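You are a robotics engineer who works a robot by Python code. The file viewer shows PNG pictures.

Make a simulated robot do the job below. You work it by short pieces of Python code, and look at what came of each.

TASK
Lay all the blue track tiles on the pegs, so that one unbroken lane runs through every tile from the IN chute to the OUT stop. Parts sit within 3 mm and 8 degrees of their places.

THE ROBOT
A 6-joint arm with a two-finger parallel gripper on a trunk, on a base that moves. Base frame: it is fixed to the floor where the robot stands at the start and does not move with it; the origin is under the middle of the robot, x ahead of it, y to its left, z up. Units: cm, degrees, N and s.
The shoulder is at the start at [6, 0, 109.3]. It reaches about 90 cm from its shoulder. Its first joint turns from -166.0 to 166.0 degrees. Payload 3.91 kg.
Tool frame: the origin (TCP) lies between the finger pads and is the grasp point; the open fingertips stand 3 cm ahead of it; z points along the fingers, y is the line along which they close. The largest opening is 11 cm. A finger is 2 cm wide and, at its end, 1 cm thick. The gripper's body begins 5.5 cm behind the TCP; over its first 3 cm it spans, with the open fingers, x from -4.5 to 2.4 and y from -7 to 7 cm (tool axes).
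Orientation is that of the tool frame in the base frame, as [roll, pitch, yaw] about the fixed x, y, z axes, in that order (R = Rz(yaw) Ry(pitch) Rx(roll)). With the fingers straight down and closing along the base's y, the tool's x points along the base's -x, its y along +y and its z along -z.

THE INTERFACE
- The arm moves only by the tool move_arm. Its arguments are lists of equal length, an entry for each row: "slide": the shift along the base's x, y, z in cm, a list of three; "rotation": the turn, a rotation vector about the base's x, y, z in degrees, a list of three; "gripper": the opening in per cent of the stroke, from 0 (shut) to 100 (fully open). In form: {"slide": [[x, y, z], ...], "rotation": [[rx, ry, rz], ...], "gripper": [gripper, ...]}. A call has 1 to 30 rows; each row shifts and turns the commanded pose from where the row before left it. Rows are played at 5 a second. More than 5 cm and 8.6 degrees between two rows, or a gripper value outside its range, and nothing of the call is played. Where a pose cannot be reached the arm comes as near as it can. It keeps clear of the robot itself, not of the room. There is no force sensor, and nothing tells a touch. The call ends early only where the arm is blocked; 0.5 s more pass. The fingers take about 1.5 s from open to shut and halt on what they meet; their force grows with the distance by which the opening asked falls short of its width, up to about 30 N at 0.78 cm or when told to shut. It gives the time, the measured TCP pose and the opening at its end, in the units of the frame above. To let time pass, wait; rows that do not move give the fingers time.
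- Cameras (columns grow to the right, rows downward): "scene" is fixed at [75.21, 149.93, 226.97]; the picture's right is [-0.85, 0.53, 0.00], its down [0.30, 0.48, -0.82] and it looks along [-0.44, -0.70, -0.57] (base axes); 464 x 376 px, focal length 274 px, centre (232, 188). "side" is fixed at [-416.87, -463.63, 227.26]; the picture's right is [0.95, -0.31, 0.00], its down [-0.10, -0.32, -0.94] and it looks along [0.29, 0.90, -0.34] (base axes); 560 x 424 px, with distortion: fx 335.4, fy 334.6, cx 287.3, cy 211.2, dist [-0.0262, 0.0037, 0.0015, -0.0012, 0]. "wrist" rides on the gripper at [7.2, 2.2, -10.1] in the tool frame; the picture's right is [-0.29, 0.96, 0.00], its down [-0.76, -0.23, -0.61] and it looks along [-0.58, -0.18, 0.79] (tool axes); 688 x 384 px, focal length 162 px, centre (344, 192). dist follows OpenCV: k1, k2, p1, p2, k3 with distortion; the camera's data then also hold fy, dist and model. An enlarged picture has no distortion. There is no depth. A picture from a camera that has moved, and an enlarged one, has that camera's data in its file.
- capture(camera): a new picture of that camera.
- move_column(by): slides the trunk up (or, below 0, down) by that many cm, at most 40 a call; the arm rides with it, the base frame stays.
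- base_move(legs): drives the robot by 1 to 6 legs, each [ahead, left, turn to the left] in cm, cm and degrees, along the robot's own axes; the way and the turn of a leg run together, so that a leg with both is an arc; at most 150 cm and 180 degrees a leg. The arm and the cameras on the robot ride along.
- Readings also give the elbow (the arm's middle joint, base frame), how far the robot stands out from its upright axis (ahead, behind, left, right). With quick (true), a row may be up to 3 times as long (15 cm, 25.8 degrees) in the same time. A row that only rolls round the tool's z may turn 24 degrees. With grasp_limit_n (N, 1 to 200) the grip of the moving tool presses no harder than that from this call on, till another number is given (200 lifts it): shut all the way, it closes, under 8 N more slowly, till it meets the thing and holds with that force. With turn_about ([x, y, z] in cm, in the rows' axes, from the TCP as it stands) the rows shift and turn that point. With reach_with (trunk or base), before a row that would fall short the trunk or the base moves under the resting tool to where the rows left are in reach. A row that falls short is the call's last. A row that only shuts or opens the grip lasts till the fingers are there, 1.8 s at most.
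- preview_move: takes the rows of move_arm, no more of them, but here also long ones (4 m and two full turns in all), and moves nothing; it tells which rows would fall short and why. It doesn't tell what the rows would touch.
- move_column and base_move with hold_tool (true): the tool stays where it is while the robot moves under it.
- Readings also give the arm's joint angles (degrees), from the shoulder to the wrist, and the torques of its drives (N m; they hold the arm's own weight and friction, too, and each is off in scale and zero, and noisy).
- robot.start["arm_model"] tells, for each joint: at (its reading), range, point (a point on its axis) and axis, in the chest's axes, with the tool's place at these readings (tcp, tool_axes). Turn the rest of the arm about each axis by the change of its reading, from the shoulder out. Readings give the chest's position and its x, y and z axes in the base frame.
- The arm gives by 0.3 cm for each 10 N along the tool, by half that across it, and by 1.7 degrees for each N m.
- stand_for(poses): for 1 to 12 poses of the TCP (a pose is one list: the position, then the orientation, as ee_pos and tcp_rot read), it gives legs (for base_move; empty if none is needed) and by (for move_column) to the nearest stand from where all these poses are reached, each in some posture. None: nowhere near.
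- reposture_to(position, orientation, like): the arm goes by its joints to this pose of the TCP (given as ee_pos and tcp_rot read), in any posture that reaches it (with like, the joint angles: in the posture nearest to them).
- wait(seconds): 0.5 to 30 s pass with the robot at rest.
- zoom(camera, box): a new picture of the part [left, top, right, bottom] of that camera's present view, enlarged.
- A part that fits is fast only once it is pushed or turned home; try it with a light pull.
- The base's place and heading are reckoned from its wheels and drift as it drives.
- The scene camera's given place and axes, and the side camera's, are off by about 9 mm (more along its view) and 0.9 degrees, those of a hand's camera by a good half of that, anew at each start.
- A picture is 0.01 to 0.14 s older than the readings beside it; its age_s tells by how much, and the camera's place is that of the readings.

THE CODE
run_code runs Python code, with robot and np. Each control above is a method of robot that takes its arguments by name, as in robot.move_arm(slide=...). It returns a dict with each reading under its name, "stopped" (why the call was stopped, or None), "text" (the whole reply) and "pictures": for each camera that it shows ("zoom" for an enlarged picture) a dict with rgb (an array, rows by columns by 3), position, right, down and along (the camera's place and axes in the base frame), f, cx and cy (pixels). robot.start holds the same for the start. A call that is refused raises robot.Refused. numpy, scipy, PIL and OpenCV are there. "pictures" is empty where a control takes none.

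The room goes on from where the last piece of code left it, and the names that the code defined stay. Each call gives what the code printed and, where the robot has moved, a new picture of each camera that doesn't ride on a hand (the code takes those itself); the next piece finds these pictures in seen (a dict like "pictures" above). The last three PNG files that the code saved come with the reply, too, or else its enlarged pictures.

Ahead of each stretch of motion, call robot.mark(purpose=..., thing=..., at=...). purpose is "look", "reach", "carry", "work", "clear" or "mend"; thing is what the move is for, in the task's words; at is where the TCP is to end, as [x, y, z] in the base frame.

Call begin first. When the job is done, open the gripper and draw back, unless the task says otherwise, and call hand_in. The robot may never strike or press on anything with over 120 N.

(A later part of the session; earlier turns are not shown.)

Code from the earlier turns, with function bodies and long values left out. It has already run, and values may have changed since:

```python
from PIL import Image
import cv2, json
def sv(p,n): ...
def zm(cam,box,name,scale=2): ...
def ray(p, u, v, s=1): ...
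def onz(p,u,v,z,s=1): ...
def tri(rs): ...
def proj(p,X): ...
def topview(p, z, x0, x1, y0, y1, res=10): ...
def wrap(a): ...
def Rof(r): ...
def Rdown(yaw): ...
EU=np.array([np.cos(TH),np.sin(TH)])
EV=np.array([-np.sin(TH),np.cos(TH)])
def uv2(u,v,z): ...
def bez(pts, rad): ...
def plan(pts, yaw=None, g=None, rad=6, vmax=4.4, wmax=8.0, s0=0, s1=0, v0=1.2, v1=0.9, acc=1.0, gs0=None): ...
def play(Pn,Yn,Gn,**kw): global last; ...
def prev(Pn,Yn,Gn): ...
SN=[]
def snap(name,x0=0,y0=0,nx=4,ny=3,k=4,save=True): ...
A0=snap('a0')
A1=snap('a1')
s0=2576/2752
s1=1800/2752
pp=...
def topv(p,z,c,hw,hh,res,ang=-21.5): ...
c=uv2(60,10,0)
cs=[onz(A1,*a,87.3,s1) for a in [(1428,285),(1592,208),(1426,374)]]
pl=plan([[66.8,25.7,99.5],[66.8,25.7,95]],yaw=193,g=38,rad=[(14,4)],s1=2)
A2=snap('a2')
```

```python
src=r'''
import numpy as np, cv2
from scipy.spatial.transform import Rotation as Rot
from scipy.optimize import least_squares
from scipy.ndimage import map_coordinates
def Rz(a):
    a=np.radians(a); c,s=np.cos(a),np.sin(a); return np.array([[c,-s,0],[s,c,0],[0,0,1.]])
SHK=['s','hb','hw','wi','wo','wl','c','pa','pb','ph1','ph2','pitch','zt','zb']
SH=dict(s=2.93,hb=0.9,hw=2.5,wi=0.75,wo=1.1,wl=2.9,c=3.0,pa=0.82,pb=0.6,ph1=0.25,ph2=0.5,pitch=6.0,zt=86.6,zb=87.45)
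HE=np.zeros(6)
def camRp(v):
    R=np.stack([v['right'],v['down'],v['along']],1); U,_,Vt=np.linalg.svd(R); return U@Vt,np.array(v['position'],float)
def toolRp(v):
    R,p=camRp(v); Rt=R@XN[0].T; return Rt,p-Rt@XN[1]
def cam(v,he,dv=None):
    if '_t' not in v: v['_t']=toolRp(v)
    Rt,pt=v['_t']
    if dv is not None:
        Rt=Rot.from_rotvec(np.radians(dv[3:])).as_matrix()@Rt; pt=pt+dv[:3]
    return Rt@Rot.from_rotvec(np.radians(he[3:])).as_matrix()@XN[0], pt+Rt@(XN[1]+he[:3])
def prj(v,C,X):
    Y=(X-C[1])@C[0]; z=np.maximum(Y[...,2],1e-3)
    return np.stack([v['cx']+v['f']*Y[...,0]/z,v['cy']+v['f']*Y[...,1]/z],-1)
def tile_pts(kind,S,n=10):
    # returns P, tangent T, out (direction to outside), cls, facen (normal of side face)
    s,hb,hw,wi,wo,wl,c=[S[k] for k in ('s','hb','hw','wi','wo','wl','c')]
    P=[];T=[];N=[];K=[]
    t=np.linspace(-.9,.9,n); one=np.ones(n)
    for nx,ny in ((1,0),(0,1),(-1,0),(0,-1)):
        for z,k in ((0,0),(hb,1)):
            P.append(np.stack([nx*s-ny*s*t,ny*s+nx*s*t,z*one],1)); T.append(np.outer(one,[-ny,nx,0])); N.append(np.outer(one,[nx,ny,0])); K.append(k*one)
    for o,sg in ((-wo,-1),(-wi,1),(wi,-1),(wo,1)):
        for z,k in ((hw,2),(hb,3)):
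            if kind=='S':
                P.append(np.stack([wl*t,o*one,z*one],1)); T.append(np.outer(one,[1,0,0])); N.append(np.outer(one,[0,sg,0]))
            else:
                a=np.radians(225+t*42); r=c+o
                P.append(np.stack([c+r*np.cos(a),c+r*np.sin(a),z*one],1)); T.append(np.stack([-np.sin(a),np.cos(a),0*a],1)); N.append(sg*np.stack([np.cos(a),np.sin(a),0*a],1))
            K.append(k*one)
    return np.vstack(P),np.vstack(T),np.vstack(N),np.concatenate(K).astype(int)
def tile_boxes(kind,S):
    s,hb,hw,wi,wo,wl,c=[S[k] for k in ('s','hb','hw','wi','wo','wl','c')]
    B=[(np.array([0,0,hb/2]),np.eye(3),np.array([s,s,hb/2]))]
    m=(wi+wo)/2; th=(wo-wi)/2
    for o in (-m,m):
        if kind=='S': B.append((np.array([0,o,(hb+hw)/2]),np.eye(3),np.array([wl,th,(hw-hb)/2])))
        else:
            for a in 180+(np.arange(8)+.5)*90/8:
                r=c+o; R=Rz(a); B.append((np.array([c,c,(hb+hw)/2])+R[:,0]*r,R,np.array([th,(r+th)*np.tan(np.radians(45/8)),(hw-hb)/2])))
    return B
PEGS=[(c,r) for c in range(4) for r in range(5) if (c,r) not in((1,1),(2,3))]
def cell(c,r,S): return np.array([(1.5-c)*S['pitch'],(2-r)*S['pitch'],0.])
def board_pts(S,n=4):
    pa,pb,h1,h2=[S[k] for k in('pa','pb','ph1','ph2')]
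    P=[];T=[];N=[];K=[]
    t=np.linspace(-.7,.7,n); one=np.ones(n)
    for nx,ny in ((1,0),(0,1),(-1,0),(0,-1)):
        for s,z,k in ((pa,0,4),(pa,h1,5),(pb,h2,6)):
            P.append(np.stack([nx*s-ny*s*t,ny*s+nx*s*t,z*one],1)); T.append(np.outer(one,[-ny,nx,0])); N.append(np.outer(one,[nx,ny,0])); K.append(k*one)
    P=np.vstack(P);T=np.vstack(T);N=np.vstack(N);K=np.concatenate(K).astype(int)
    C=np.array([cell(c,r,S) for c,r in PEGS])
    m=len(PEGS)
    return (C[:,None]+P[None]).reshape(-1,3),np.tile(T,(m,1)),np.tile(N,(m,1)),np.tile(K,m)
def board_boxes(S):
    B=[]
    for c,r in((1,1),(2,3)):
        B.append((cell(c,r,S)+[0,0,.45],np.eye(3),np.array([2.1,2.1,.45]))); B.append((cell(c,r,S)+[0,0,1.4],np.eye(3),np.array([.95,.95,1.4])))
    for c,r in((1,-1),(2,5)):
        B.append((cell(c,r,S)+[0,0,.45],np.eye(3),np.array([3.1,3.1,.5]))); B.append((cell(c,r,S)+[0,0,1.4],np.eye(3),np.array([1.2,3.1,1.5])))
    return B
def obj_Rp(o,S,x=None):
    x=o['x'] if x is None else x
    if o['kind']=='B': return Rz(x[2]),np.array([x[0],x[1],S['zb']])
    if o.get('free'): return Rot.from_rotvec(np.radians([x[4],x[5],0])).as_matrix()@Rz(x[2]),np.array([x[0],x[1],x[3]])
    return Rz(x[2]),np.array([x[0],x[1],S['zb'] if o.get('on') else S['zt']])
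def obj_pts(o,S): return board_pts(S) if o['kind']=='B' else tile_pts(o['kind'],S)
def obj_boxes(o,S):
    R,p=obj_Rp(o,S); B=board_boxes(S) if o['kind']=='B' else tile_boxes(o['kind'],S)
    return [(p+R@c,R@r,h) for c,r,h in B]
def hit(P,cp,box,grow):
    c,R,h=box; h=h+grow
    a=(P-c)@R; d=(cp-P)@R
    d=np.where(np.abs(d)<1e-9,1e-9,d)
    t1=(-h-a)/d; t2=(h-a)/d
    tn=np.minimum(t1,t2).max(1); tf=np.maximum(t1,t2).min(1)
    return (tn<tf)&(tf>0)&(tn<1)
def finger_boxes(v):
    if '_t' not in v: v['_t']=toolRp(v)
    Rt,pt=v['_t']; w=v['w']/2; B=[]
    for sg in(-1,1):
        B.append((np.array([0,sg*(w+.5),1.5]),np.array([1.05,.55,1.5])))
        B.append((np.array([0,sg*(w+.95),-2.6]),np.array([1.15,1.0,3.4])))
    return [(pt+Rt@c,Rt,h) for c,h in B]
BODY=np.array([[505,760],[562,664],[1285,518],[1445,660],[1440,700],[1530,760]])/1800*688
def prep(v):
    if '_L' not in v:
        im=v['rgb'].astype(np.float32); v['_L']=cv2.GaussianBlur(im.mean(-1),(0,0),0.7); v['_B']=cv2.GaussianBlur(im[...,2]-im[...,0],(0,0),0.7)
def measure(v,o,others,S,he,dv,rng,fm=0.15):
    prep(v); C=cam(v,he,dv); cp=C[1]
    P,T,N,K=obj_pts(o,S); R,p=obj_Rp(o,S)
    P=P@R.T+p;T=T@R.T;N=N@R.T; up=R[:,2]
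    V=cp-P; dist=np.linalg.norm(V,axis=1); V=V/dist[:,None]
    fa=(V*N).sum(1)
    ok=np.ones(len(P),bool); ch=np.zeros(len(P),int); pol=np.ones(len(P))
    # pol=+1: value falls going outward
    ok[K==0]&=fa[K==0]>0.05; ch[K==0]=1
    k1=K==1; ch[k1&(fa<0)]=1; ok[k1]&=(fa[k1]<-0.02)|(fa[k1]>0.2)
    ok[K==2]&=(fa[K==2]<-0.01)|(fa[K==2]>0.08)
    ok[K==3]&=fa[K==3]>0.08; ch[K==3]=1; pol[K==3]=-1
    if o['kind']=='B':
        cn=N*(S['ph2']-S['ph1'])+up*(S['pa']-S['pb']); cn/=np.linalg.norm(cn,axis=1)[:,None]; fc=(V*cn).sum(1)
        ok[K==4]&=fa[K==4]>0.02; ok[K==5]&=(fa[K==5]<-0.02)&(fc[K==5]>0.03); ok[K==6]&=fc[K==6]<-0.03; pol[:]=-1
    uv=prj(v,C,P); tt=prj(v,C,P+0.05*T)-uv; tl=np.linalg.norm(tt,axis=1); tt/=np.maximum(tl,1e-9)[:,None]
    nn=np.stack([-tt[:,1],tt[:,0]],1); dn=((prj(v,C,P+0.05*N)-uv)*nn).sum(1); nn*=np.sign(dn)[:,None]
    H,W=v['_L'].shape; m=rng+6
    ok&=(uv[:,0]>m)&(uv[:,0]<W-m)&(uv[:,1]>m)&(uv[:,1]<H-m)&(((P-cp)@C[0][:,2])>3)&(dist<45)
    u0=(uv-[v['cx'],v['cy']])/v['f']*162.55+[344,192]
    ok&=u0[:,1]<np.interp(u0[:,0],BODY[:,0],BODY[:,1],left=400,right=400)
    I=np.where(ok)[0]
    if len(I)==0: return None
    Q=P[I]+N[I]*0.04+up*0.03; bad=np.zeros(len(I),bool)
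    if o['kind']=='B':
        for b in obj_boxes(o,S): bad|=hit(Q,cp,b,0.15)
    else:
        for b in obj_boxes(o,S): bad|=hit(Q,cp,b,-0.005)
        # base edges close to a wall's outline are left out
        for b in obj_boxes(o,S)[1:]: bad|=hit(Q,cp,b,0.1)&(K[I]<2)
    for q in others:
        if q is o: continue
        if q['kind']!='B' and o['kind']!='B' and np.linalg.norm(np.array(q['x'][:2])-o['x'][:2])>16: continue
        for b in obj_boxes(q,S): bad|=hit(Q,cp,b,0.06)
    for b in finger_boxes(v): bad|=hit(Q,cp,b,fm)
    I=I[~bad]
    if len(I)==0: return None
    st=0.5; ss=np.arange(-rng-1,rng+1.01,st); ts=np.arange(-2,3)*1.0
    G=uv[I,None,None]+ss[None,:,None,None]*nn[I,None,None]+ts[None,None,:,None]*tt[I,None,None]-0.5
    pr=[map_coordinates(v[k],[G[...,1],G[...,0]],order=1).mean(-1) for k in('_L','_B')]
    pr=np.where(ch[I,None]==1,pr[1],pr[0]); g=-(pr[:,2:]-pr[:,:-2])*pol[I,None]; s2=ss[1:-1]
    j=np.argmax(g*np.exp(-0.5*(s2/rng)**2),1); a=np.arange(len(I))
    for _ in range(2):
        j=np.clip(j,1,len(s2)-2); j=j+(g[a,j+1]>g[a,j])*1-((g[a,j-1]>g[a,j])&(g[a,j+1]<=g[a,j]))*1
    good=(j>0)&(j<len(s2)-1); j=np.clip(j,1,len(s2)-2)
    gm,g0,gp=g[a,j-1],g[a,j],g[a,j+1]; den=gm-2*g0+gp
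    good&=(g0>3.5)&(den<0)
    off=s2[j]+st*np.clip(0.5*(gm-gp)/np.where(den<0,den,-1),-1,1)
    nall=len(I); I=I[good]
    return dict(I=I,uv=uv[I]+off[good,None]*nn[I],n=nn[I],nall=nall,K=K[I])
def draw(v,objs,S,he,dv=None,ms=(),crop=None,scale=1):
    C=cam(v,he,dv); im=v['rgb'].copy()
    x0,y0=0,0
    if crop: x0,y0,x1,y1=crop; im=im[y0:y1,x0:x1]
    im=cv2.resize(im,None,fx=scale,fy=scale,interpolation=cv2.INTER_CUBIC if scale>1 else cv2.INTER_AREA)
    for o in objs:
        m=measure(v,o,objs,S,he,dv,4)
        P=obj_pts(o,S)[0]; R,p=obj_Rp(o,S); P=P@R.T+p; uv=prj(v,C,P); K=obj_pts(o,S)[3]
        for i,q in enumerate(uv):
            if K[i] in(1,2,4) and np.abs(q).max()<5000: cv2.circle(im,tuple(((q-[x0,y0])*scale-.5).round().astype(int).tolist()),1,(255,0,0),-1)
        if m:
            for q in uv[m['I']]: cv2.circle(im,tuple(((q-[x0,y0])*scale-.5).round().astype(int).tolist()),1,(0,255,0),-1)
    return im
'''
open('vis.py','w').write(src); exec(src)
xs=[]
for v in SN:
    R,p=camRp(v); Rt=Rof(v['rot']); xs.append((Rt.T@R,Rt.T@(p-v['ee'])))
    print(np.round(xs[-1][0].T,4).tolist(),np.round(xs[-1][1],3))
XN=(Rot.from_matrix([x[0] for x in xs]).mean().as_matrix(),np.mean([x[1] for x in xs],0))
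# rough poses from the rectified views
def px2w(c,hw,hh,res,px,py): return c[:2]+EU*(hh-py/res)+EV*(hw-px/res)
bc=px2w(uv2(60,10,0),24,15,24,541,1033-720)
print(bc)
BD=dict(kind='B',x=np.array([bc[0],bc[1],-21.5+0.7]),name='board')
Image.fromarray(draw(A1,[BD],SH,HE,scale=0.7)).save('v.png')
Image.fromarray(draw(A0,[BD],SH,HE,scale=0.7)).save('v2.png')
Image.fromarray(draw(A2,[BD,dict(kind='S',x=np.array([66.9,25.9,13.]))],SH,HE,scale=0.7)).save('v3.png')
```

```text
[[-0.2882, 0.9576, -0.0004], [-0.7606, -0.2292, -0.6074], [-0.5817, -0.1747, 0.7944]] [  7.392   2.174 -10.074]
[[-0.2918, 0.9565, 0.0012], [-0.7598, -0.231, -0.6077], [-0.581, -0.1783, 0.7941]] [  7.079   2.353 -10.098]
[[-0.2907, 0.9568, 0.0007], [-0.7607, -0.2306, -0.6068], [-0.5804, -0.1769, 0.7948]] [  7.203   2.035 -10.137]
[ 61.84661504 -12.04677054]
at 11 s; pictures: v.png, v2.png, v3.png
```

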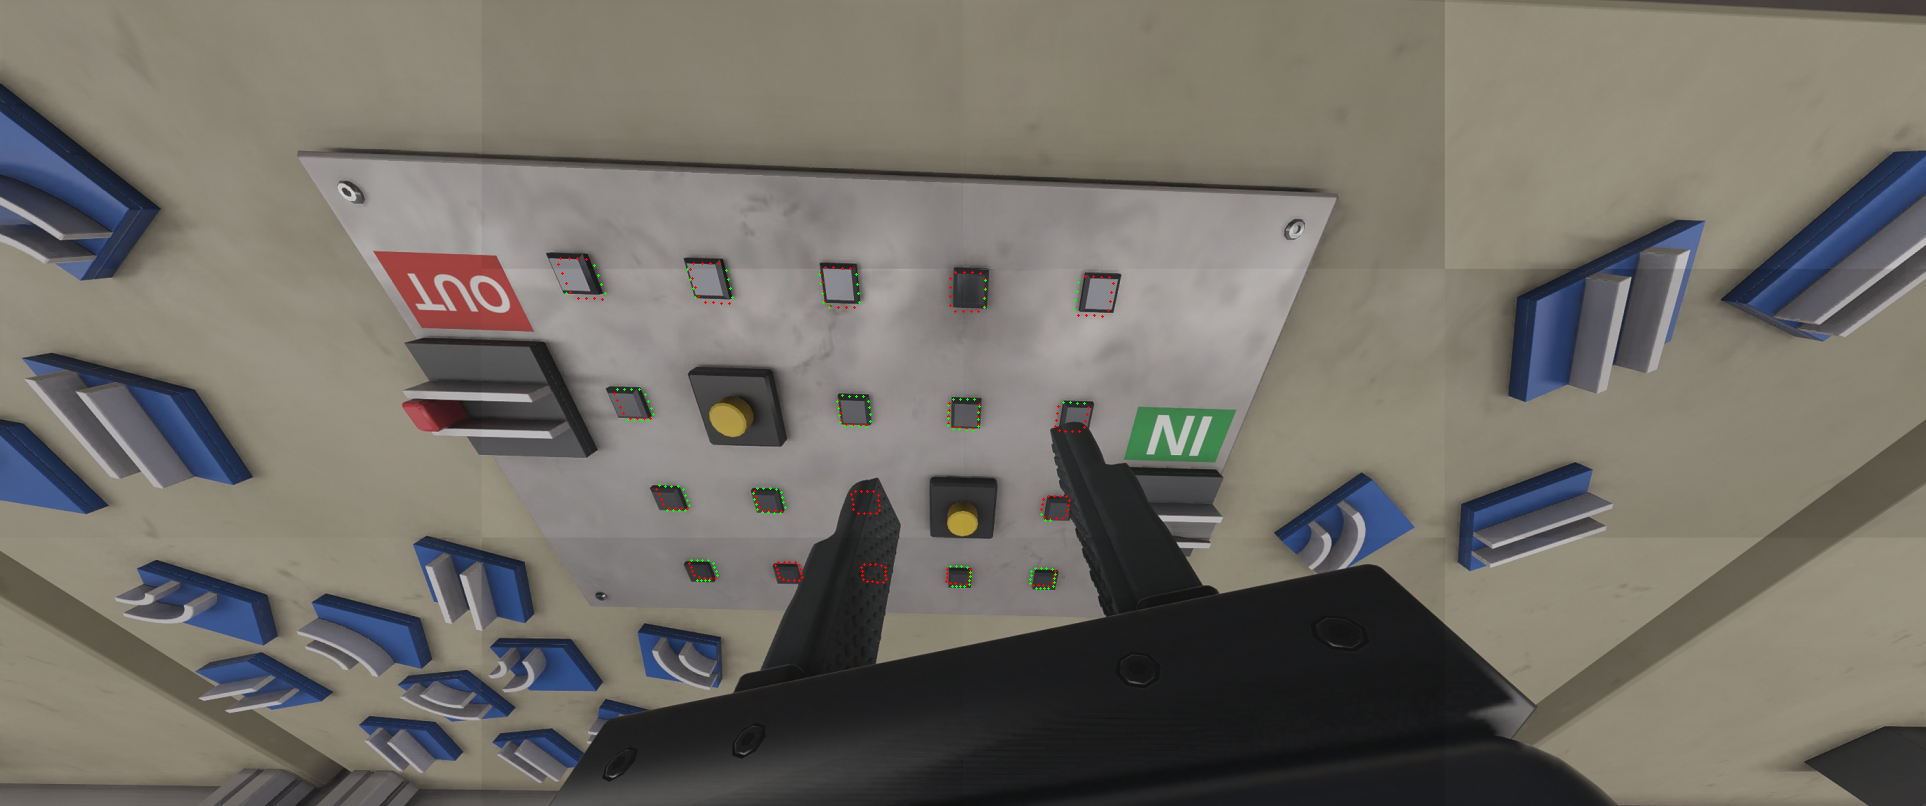

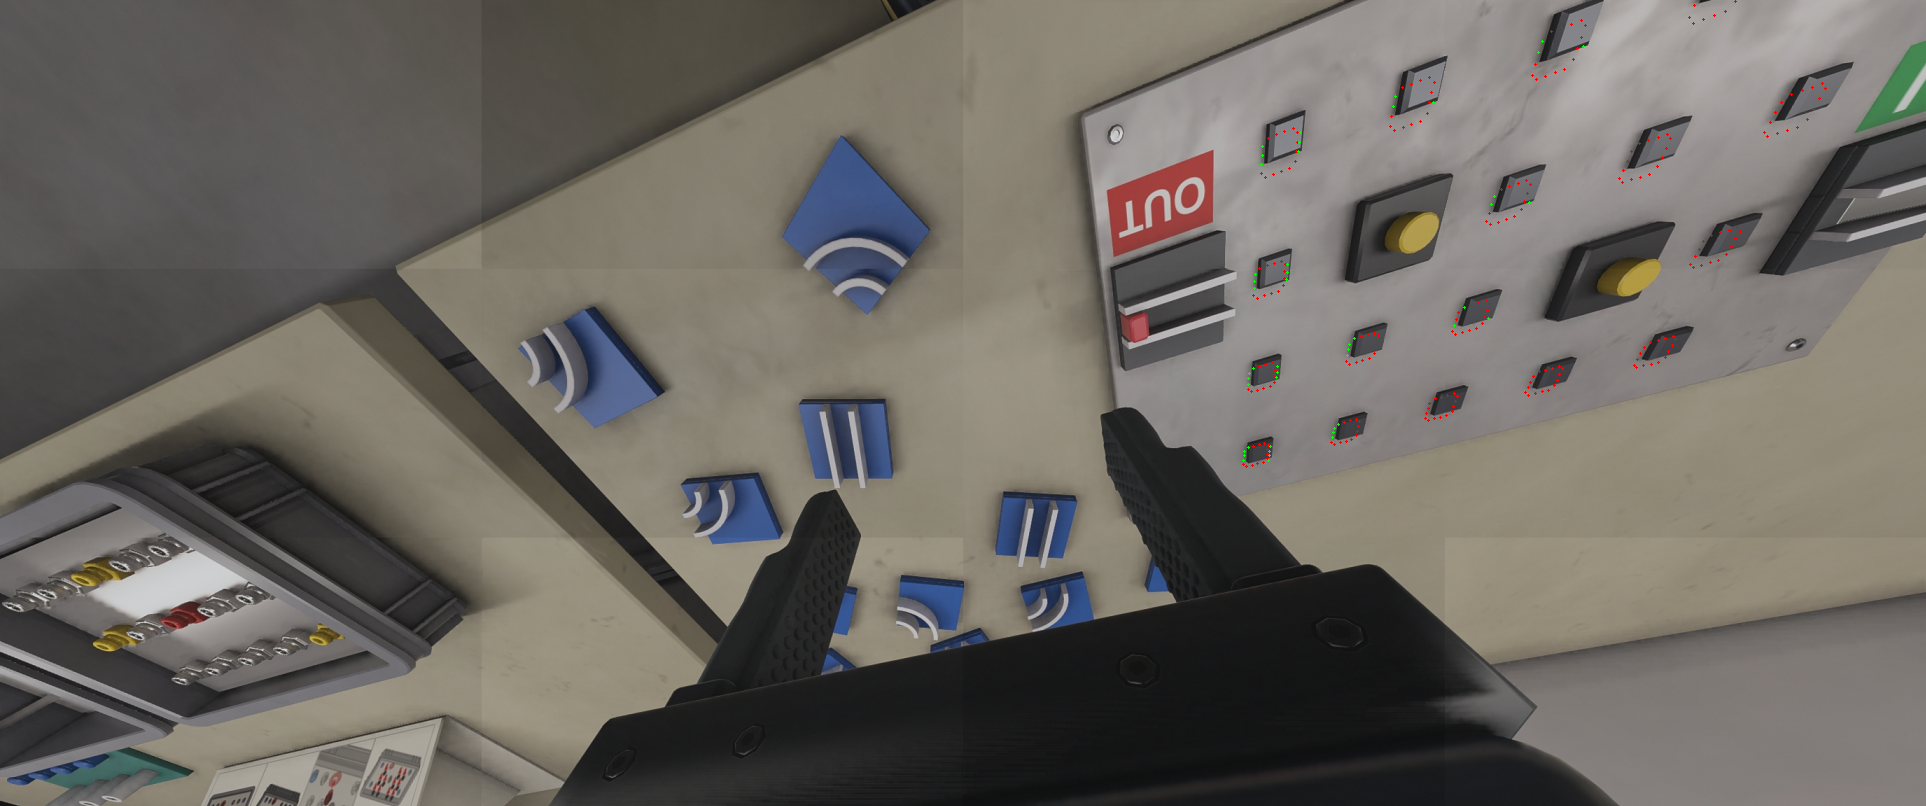

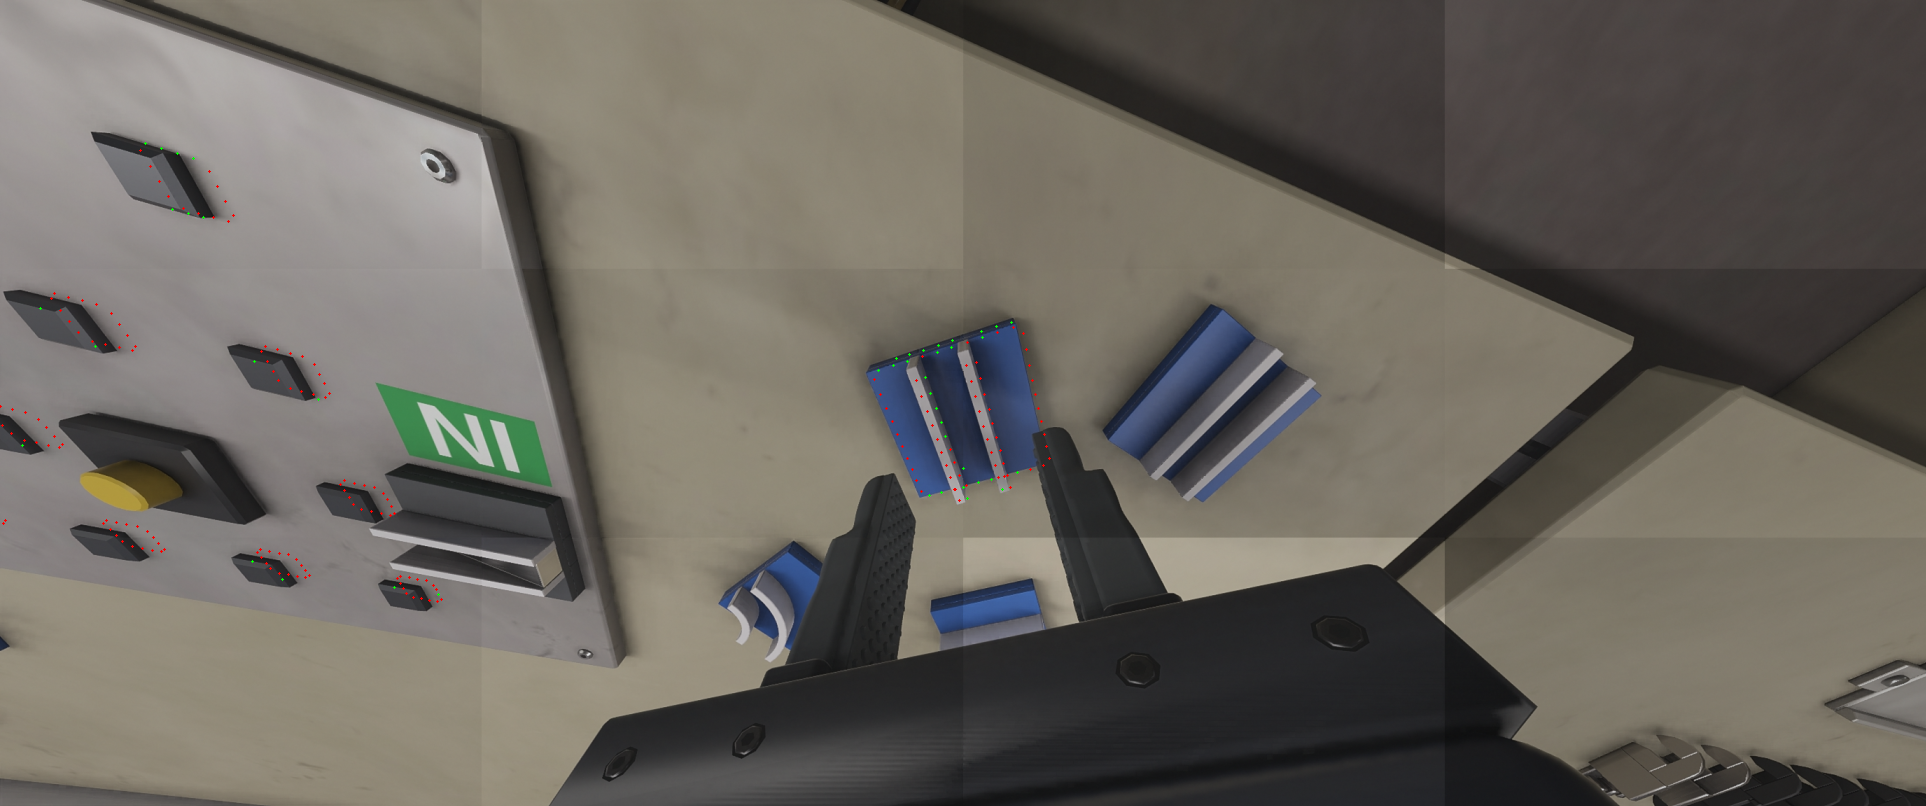

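```python
src2=r'''
PRI=dict(s=.2,hb=.3,hw=.4,wi=.2,wo=.2,wl=.01,c=.15,pa=.15,pb=.15,ph1=.15,ph2=.2,pitch=.1,zt=1,zb=1)
SH0=dict(SH)
def ba(views,rngs,shape=SHK,fit_he=True,fit_dv=True,fixed=(),sp=0.1,sr=0.15,verbose=True,extra=None,pw=0.35):
    """views: each has v['objs'] (objects seen); updates SH, HE, o['x'], v['dv']"""
    global HE
    objs=[]
    for v in views:
        v.setdefault('dv',np.zeros(6))
        for o in v['objs']:
            if not any(o is q for q in objs) and not any(o is q for q in fixed): objs.append(o)
    for rng in rngs:
        M=[]
        for vi,v in enumerate(views):
            for o in v['objs']:
                m=measure(v,o,v['objs']+v.get('occ',[]),SH,HE,v['dv'],rng)
                if m and len(m['I'])>5: M.append((vi,o,m))
        x0=np.concatenate([[SH[k] for k in shape],HE if fit_he else [],*([v['dv'] for v in views] if fit_dv else []),*[o['x'] for o in objs]]).astype(float)
        def un(x):
            S=dict(SH); i=len(shape); S.update(zip(shape,x[:i])); he=HE
            if fit_he: he=x[i:i+6]; i+=6
            if fit_dv: dvs=x[i:i+6*len(views)].reshape(-1,6); i+=6*len(views)
            else: dvs=[v['dv'] for v in views]
            ox={}
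            for o in objs: ox[id(o)]=x[i:i+len(o['x'])]; i+=len(o['x'])
            return S,he,dvs,ox
        cache={}
        def res(x,split=False):
            S,he,dvs,ox=un(x); key=tuple(S.values())
            if key not in cache:
                if len(cache)>40: cache.clear()
                cache[key]={'B':board_pts(S)[0],'S':tile_pts('S',S)[0],'C':tile_pts('C',S)[0]}
            PP=cache[key]; Cs=[cam(v,he,d) for v,d in zip(views,dvs)]; rr=[]
            for vi,o,m in M:
                R,p=obj_Rp(o,S,ox.get(id(o)))
                rr.append(((prj(views[vi],Cs[vi],PP[o['kind']][m['I']]@R.T+p)-m['uv'])*m['n']).sum(1))
            if split: return rr
            r=np.concatenate(rr); sc=max(0.7,rng/6)
            r=np.sign(r)*sc*np.sqrt(np.log1p((r/sc)**2))*pw
            pr=[[(S[k]-SH0[k])/PRI[k] for k in shape]]
            if fit_he: pr+= [he[:3]/0.4,he[3:]/0.5]
            if fit_dv:
                for d,v in zip(dvs,views): pr+=[d[:3]/v.get('sp',sp),d[3:]/v.get('sr',sr)]
            for o in objs:
                d=ox[id(o)]-o['x']; pr.append(d*0.05)
            if extra: pr.append(extra(S,he,dvs,ox))
            return np.concatenate([r]+pr)
        sol=least_squares(res,x0,method='lm' if len(x0)<60 else 'trf',max_nfev=(12*(len(x0)+1) if len(x0)<60 else 12),x_scale=1.0)
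        S,he,dvs,ox=un(sol.x); SH.update(S); HE=np.array(he)
        for v,d in zip(views,dvs): v['dv']=np.array(d)
        for o in objs: o['x']=np.array(ox[id(o)])
    rr=res(sol.x,True)
    for (vi,o,m),r in zip(M,rr):
        o['q']=(len(r),m['nall'],float(np.median(np.abs(r))),float(np.mean(np.abs(r)<1)))
        if verbose>1: print(views[vi]['name'],o.get('name'),o['kind'],np.round(o['x'],2),len(r),m['nall'],'med %.2f in %.2f'%o['q'][2:])
    if verbose:
        if shape: print({k:round(float(SH[k]),3) for k in shape})
        if fit_he:
            print('HE',np.round(HE,3))
            try:
                Cv=np.linalg.inv(sol.jac.T@sol.jac); print('sd',np.round(np.sqrt(np.diag(Cv))[:len(shape)+6],3))
            except Exception as e: pass
        if fit_dv:
            for v in views: print(v['name'],np.round(v['dv'],2))
    return sol
'''
open('vis2.py','w').write(src2); exec(src2)
XN=(XN[0],np.array([7.2,2.2,-10.1]))
for v in SN: v.pop('_t',None); v['objs']=[BD]
ba(SN,[30,20,12,8],shape=['zb'],verbose=2)
ba(SN,[6,4,3],shape=['zb','pa','pb','ph1','ph2','pitch'],verbose=2)
for i,v in enumerate(SN): Image.fromarray(draw(v,[BD],SH,HE,v['dv'],scale=0.6)).save('v%d.png'%i)
```

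```text
a0 board B [ 61.64 -11.82 -21.13] 156 156 med 0.20 in 1.00
a1 board B [ 61.64 -11.82 -21.13] 210 210 med 0.26 in 1.00
a2 board B [ 61.64 -11.82 -21.13] 94 94 med 0.34 in 0.99
{'zb': 87.713}
HE [-0.198  0.05   0.045 -0.23   0.163  0.317]
sd [0.377 0.239 0.362 0.372 0.112 0.122 0.241]
a0 [ 0.05 -0.01  0.02  0.04 -0.01 -0.09]
a1 [-0.09 -0.05  0.03 -0.02  0.07  0.08]
a2 [ 0.04  0.05 -0.05  0.02 -0.05 -0.02]
a0 board B [ 61.36 -11.72 -21.12] 146 146 med 0.09 in 1.00
a1 board B [ 61.36 -11.72 -21.12] 200 201 med 0.09 in 0.99
a2 board B [ 61.36 -11.72 -21.12] 94 94 med 0.14 in 1.00
{'zb': 87.747, 'pa': 0.796, 'pb': 0.619, 'ph1': 0.332, 'ph2': 0.522, 'pitch': 5.979}
HE [ 0.042  0.105  0.051 -0.237  0.17   0.312]
sd [0.385 0.011 0.105 0.043 0.072 0.025 0.378 0.368 0.372 0.115 0.127 0.242]
a0 [ 0.05  0.02  0.    0.03 -0.01 -0.08]
a1 [-0.09 -0.05  0.03 -0.03  0.06  0.09]
a2 [ 0.03  0.03 -0.03  0.03 -0.05 -0.04]
at 11 s; pictures: v0.png, v1.png, v2.png
```

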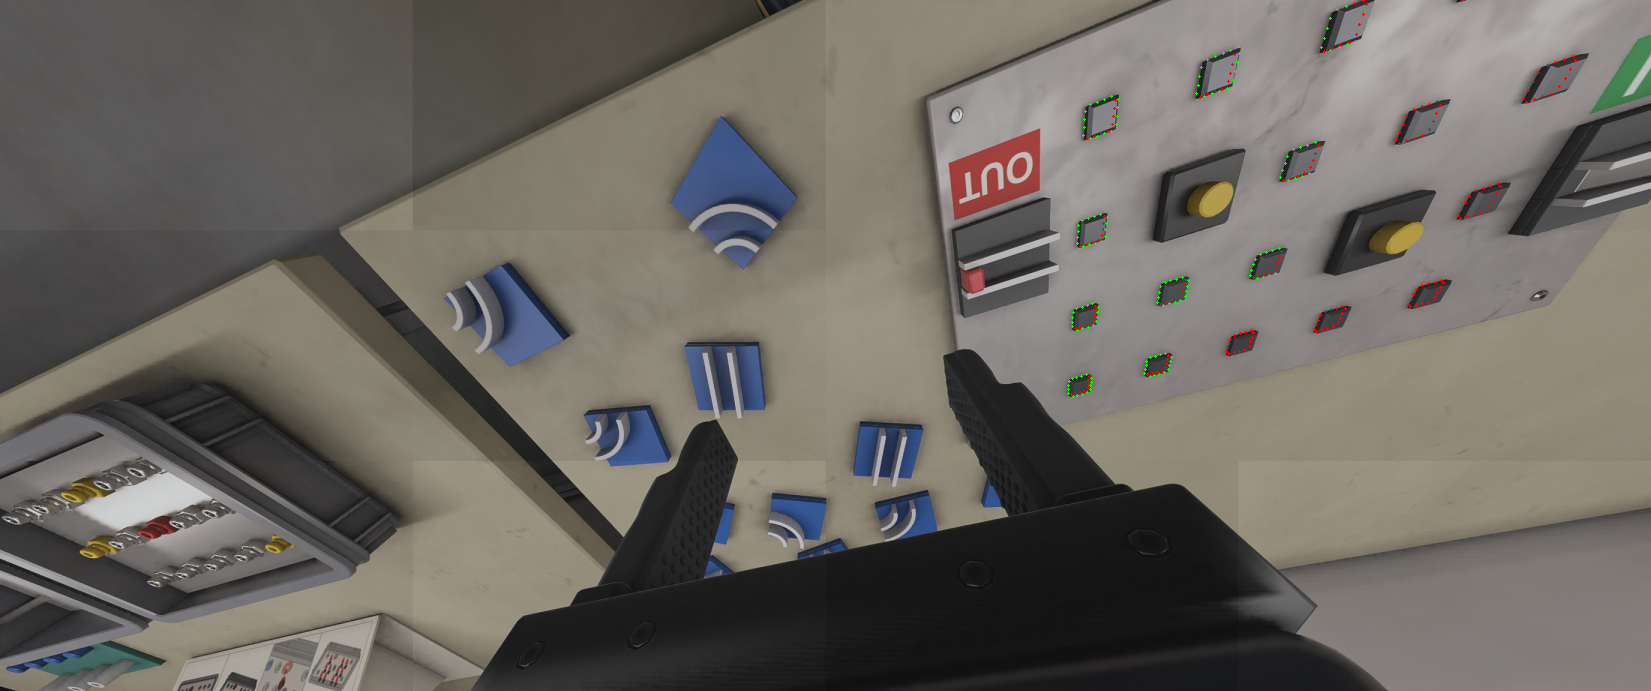

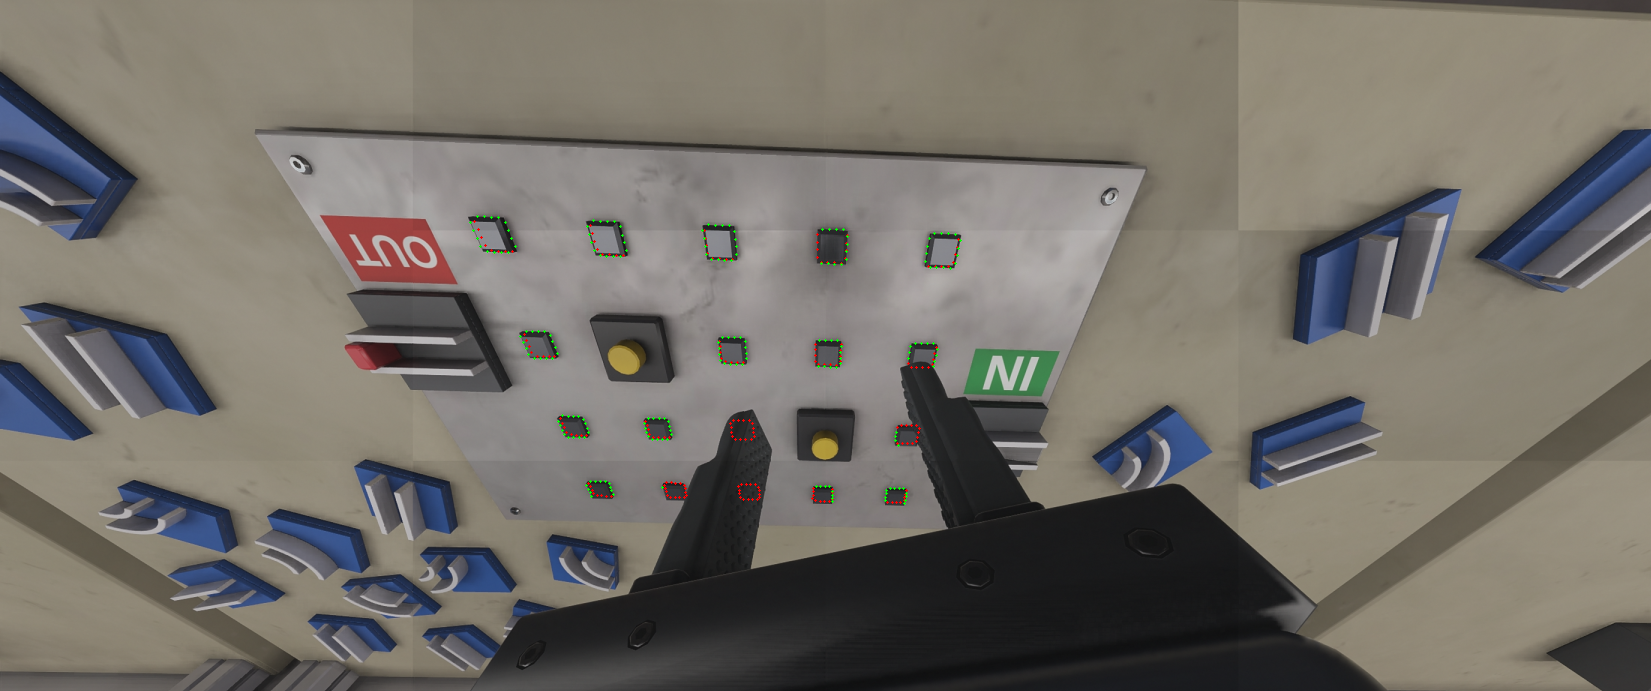

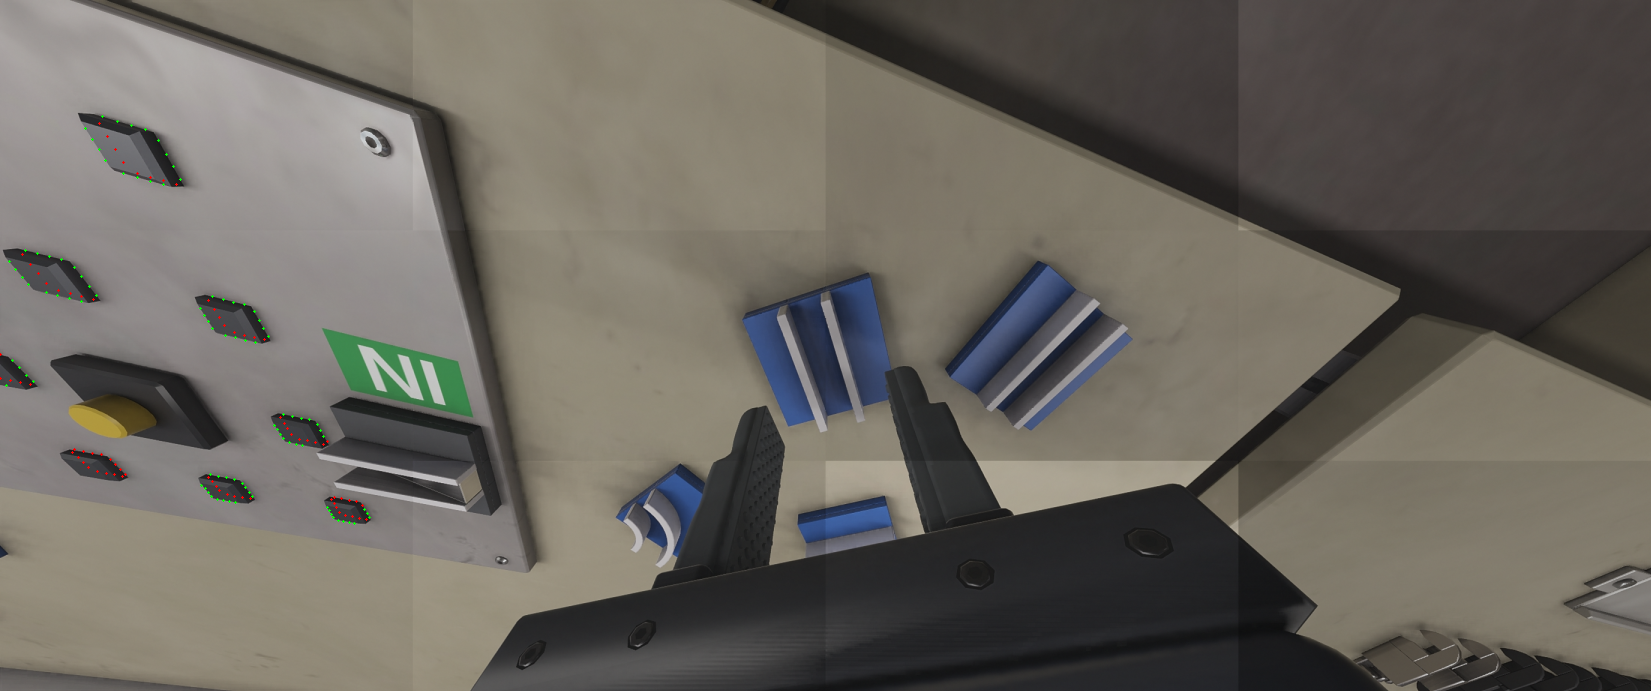

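```python
def tool2px(v,X,he=None):
    he=HE if he is None else he
    Rt,pt=toolRp(v); return prj(v,cam(v,he),np.asarray(X)@Rt.T+pt)
rows=[];CR={}
for v in SN:
    r=[]
    for sg in(-1,1):
        c=tool2px(v,[0.3,sg*(v['w']/2+.3),2.8]).round().astype(int); x0,y0=c[0]-70,c[1]-60
        im=v['rgb'][y0:y0+120,x0:x0+140].astype(float); im=(255*(im/255)**0.55).astype(np.uint8)
        im=cv2.resize(im,None,fx=5,fy=5,interpolation=cv2.INTER_CUBIC); CR[v['name'],sg]=(x0,y0)
        for X in([1,sg*v['w']/2,3],[-1,sg*v['w']/2,3],[1,sg*(v['w']/2+1),3],[1,sg*v['w']/2,2],[-1,sg*v['w']/2,2]):
            q=(tool2px(v,X)-[x0,y0])*5; cv2.circle(im,tuple(q.round().astype(int).tolist()),3,(255,0,0),-1)
        r.append(im)
    rows.append(np.hstack(r))
Image.fromarray(np.vstack(rows)).save('v.png'); print(CR)
```

```text
{('a0', -1): (np.int64(1120), np.int64(671)), ('a0', 1): (np.int64(1496), np.int64(568)), ('a1', -1): (np.int64(1177), np.int64(655)), ('a1', 1): (np.int64(1428), np.int64(587)), ('a2', -1): (np.int64(1198), np.int64(649)), ('a2', 1): (np.int64(1403), np.int64(593))}
at 11 s; pictures: v.png
```

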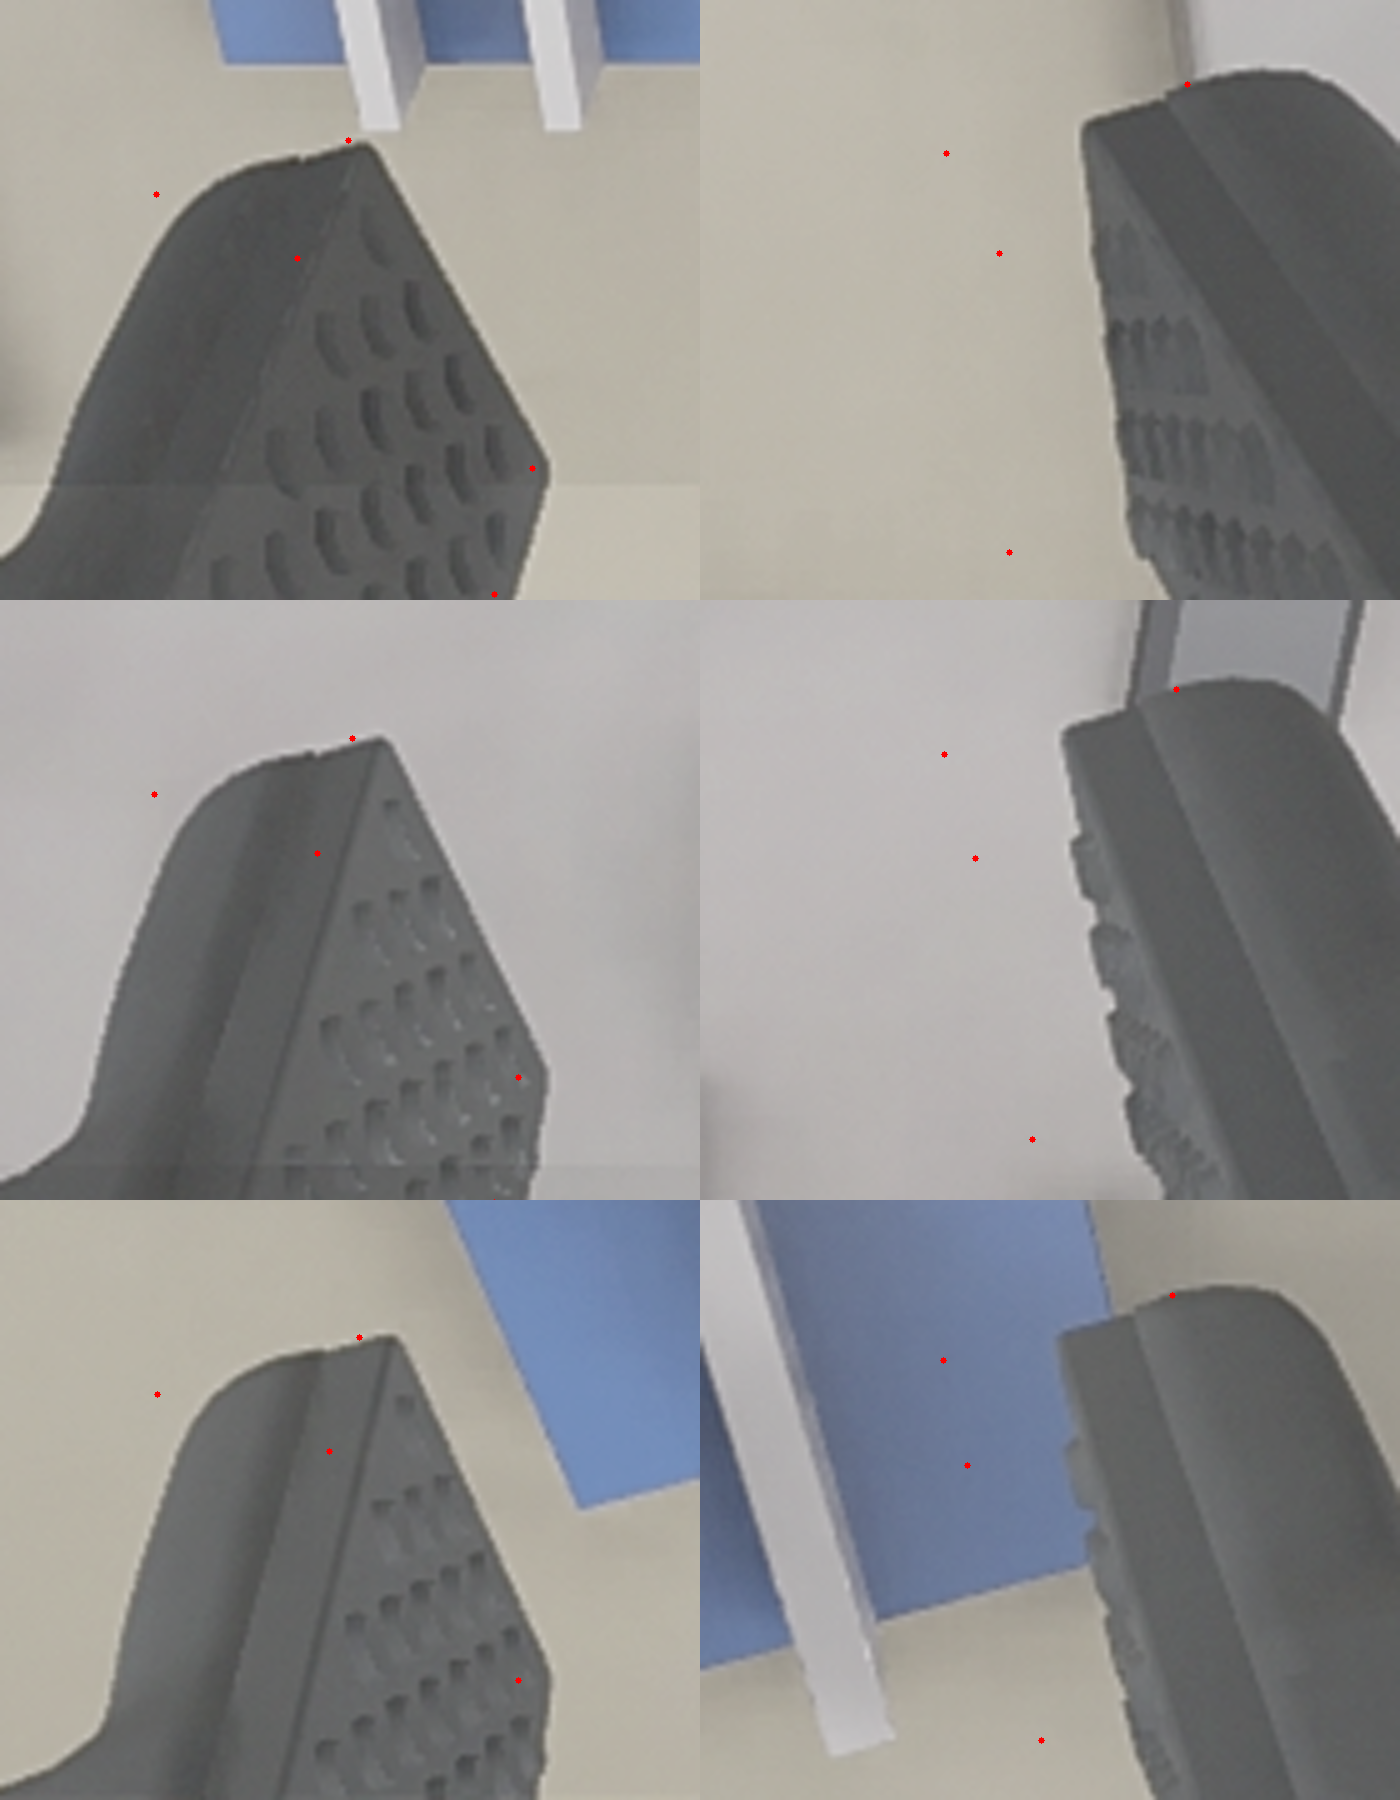

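```python
FO=[(A0,-1,1,(373,141)),(A0,-1,-1,(551,465)),(A0,1,1,(379,124)),(A1,-1,1,(386,136)),(A1,-1,-1,(550,473)),(A1,1,1,(361,130)),(A2,-1,1,(397,133)),(A2,-1,-1,(552,477)),(A2,1,1,(357,134))]
def fres(he,a,dl):
    r=[]
    for v,sg,sx,q in FO:
        r+=list(tool2px(v,[sx*a,sg*(v['w']/2+dl),3],he)-(np.array(q)/5+CR[v['name'],sg]))
    return np.array(r)
s=least_squares(lambda x:np.r_[fres(np.r_[x[:3],HE[3:]+x[5:]],x[3],x[4])/0.4,x[5:]/0.15],[0,0,0,1,0,0,0,0]); print(np.round(s.x,3),np.round(s.fun*0.4,1)); print(np.sqrt(np.diag(np.linalg.inv(s.jac.T@s.jac))).round(3))
```

```text
[-0.155 -0.292  0.452  0.962  0.088 -0.014  0.015 -0.025] [-0.2 -0.1  0.4  0.2  0.  -0.1  0.1 -0.  -0.2  0.   0.2 -0.2 -0.1  0.1
 -0.  -0.4 -0.2  0.4 -0.   0.  -0.1]
[0.042 0.036 0.048 0.006 0.011 0.127 0.146 0.077]
at 11 s; pictures: none, as the robot has not moved
```

```python
HE[:3]=s.x[:3]; FA,FD=s.x[3],s.x[4]
fextra=lambda S,he,dvs,ox: fres(he,FA,FD)/0.5
SH0['pitch']=6.0; PRI['pitch']=0.01; SH['zb']-=0.4; BD['x'][:2]+=[0.15,-0.4]
ba(SN,[20,10,5,3],shape=['zb','pitch'],extra=fextra,verbose=2)
ini=[('S',65.1,26.4,13),('S',65.8,36.5,-40),('S',78.4,27.3,-79),('C',75.4,16.5,-142),
('C',35.9,-39.1,-85),('C',30.2,-58.2,171),('S',44.4,-48.7,-38),('C',42.6,-60.5,150),('S',59.5,-42.4,-43),('C',71.4,-34.1,48),
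('C',68.5,-45.7,171),('C',60.7,-55.6,-140),('C',54.4,-63.8,135),('C',78.6,-45.8,138),('C',69.3,-57,84),('S',79.1,-57.6,-3),('S',73,-68.1,-35),('S',61.9,-71,-93)]
TL=[dict(kind=k,x=np.array([x+1.7,y-0.5,a],float),name='T%d'%i) for i,(k,x,y,a) in enumerate(ini)]
SH['zt']=SH['zb']-0.8; SH0['zt']=SH['zt']
def coarse(o,views,R=2.5,st=0.25,A=12,ast=3):
    P,T,N,K=tile_pts(o['kind'],SH,6); best=0
    g=np.arange(-R,R+1e-6,st); DX,DY=np.meshgrid(g,g); D=np.stack([DX.ravel(),DY.ravel(),0*DX.ravel()],1); an=np.arange(-A,A+1e-6,ast); sc=np.zeros((len(an),len(D)))
    for v in views:
        prep(v); C=cam(v,HE,v.get('dv'))
        if '_b' not in v: 
            im=v['rgb'].astype(np.float32); v['_b']=cv2.GaussianBlur((((im[...,2]-im[...,0])/(im[...,2]+im[...,0]+10))>0.15).astype(np.float32),(0,0),1.5)
        for ai,a in enumerate(an):
            Rr,p=obj_Rp(o,SH,o['x']+np.r_[0,0,a,np.zeros(len(o['x'])-3)]); Pw=P@Rr.T+p; Nw=N@Rr.T; fa=((C[1]-Pw)*Nw).sum(1)
            e=((K==0)&(fa>0))|((K==1)&(fa<0)); Qi=Pw[e]-0.2*Nw[e]; Qo=Pw[e]+0.25*Nw[e]; Qw=Pw[K==2]-0.17*Nw[K==2]
            for Q,wt in((Qi,1),(Qo,-1),(Qw,-0.5)):
                uv=prj(v,C,Q[None]+D[:,None]); sc[ai]+=wt*map_coordinates(v['_b'],[uv[...,1]-.5,uv[...,0]-.5],order=1).sum(1)
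    ai,di=np.unravel_index(np.argmax(sc),sc.shape); d=np.r_[D[di,:2],an[ai]]; o['x'][:3]+=d; return d,sc.max()
for o in TL: print(o['name'],coarse(o,SN),np.round(o['x'],1))
Image.fromarray(draw(A1,TL,SH,HE,A1['dv'],scale=0.7)).save('v.png')
```

```text
a0 board B [ 61.56 -12.14 -21.18] 141 141 med 0.10 in 1.00
a1 board B [ 61.56 -12.14 -21.18] 204 204 med 0.12 in 1.00
a2 board B [ 61.56 -12.14 -21.18] 94 94 med 0.18 in 1.00
{'zb': 87.279, 'pitch': 5.997}
HE [-0.15  -0.279  0.458 -0.219  0.151  0.331]
sd [0.077 0.008 0.028 0.03  0.022 0.105 0.12  0.075]
a0 [ 0.1  -0.    0.02  0.04 -0.04 -0.14]
a1 [-0.09 -0.04  0.03 -0.01  0.07  0.05]
a2 [-0.01  0.05 -0.05  0.04 -0.03 -0.08]
T0 (array([ 0. , -0.5,  0. ]), np.float64(28.21047624327184)) [66.8 25.4 13. ]
T1 (array([-0.25, -0.5 ,  6.  ]), np.float64(21.78933221101761)) [ 67.2  35.5 -34. ]
T2 (array([-0.25, -0.5 ,  0.  ]), np.float64(19.41936169518158)) [ 79.9  26.3 -79. ]
T3 (array([ 0.  , -0.75, -6.  ]), np.float64(16.387493133544922)) [  77.1   15.2 -148. ]
T4 (array([0.5, 0. , 3. ]), np.float64(24.80867181607755)) [ 38.1 -39.6 -82. ]
T5 (array([ 0.5,  0. , -6. ]), np.float64(16.585682094097137)) [ 32.4 -58.7 165. ]
T6 (array([ 0.25, -0.25,  0.  ]), np.float64(23.860530868172646)) [ 46.4 -49.4 -38. ]
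T7 (array([ 0.5,  0. , -3. ]), np.float64(20.70024561882019)) [ 44.8 -61.  147. ]
T8 (array([ 0.25, -0.25,  0.  ]), np.float64(25.137382864952087)) [ 61.4 -43.2 -43. ]
T9 (array([ 0.25, -0.25,  3.  ]), np.float64(16.37692701816559)) [ 73.4 -34.8  51. ]
T10 (array([ 0.25, -0.25, -9.  ]), np.float64(21.262865841388702)) [ 70.4 -46.4 162. ]
T11 (array([0.25, 0.25, 3.  ]), np.float64(22.21056126244366)) [  62.6  -55.8 -137. ]
T12 (array([  0.25,   0.25, -12.  ]), np.float64(18.043445424811125)) [ 56.4 -64.  123. ]
T13 (array([0.25, 0.  , 0.  ]), np.float64(4.301790237426758)) [ 80.6 -46.3 138. ]
T14 (array([ 0.25, -0.25, -6.  ]), np.float64(18.264627039432526)) [ 71.2 -57.8  78. ]
T15 (array([ 0. , -0.5, -6. ]), np.float64(9.438892543315887)) [ 80.8 -58.6  -9. ]
T16 (array([ 0.25, -0.5 ,  3.  ]), np.float64(11.536903142929077)) [ 75.  -69.1 -32. ]
T17 (array([ 0.5,  0. , -3. ]), np.float64(15.14306914433837)) [ 64.1 -71.5 -96. ]
at 11 s; pictures: v.png
```

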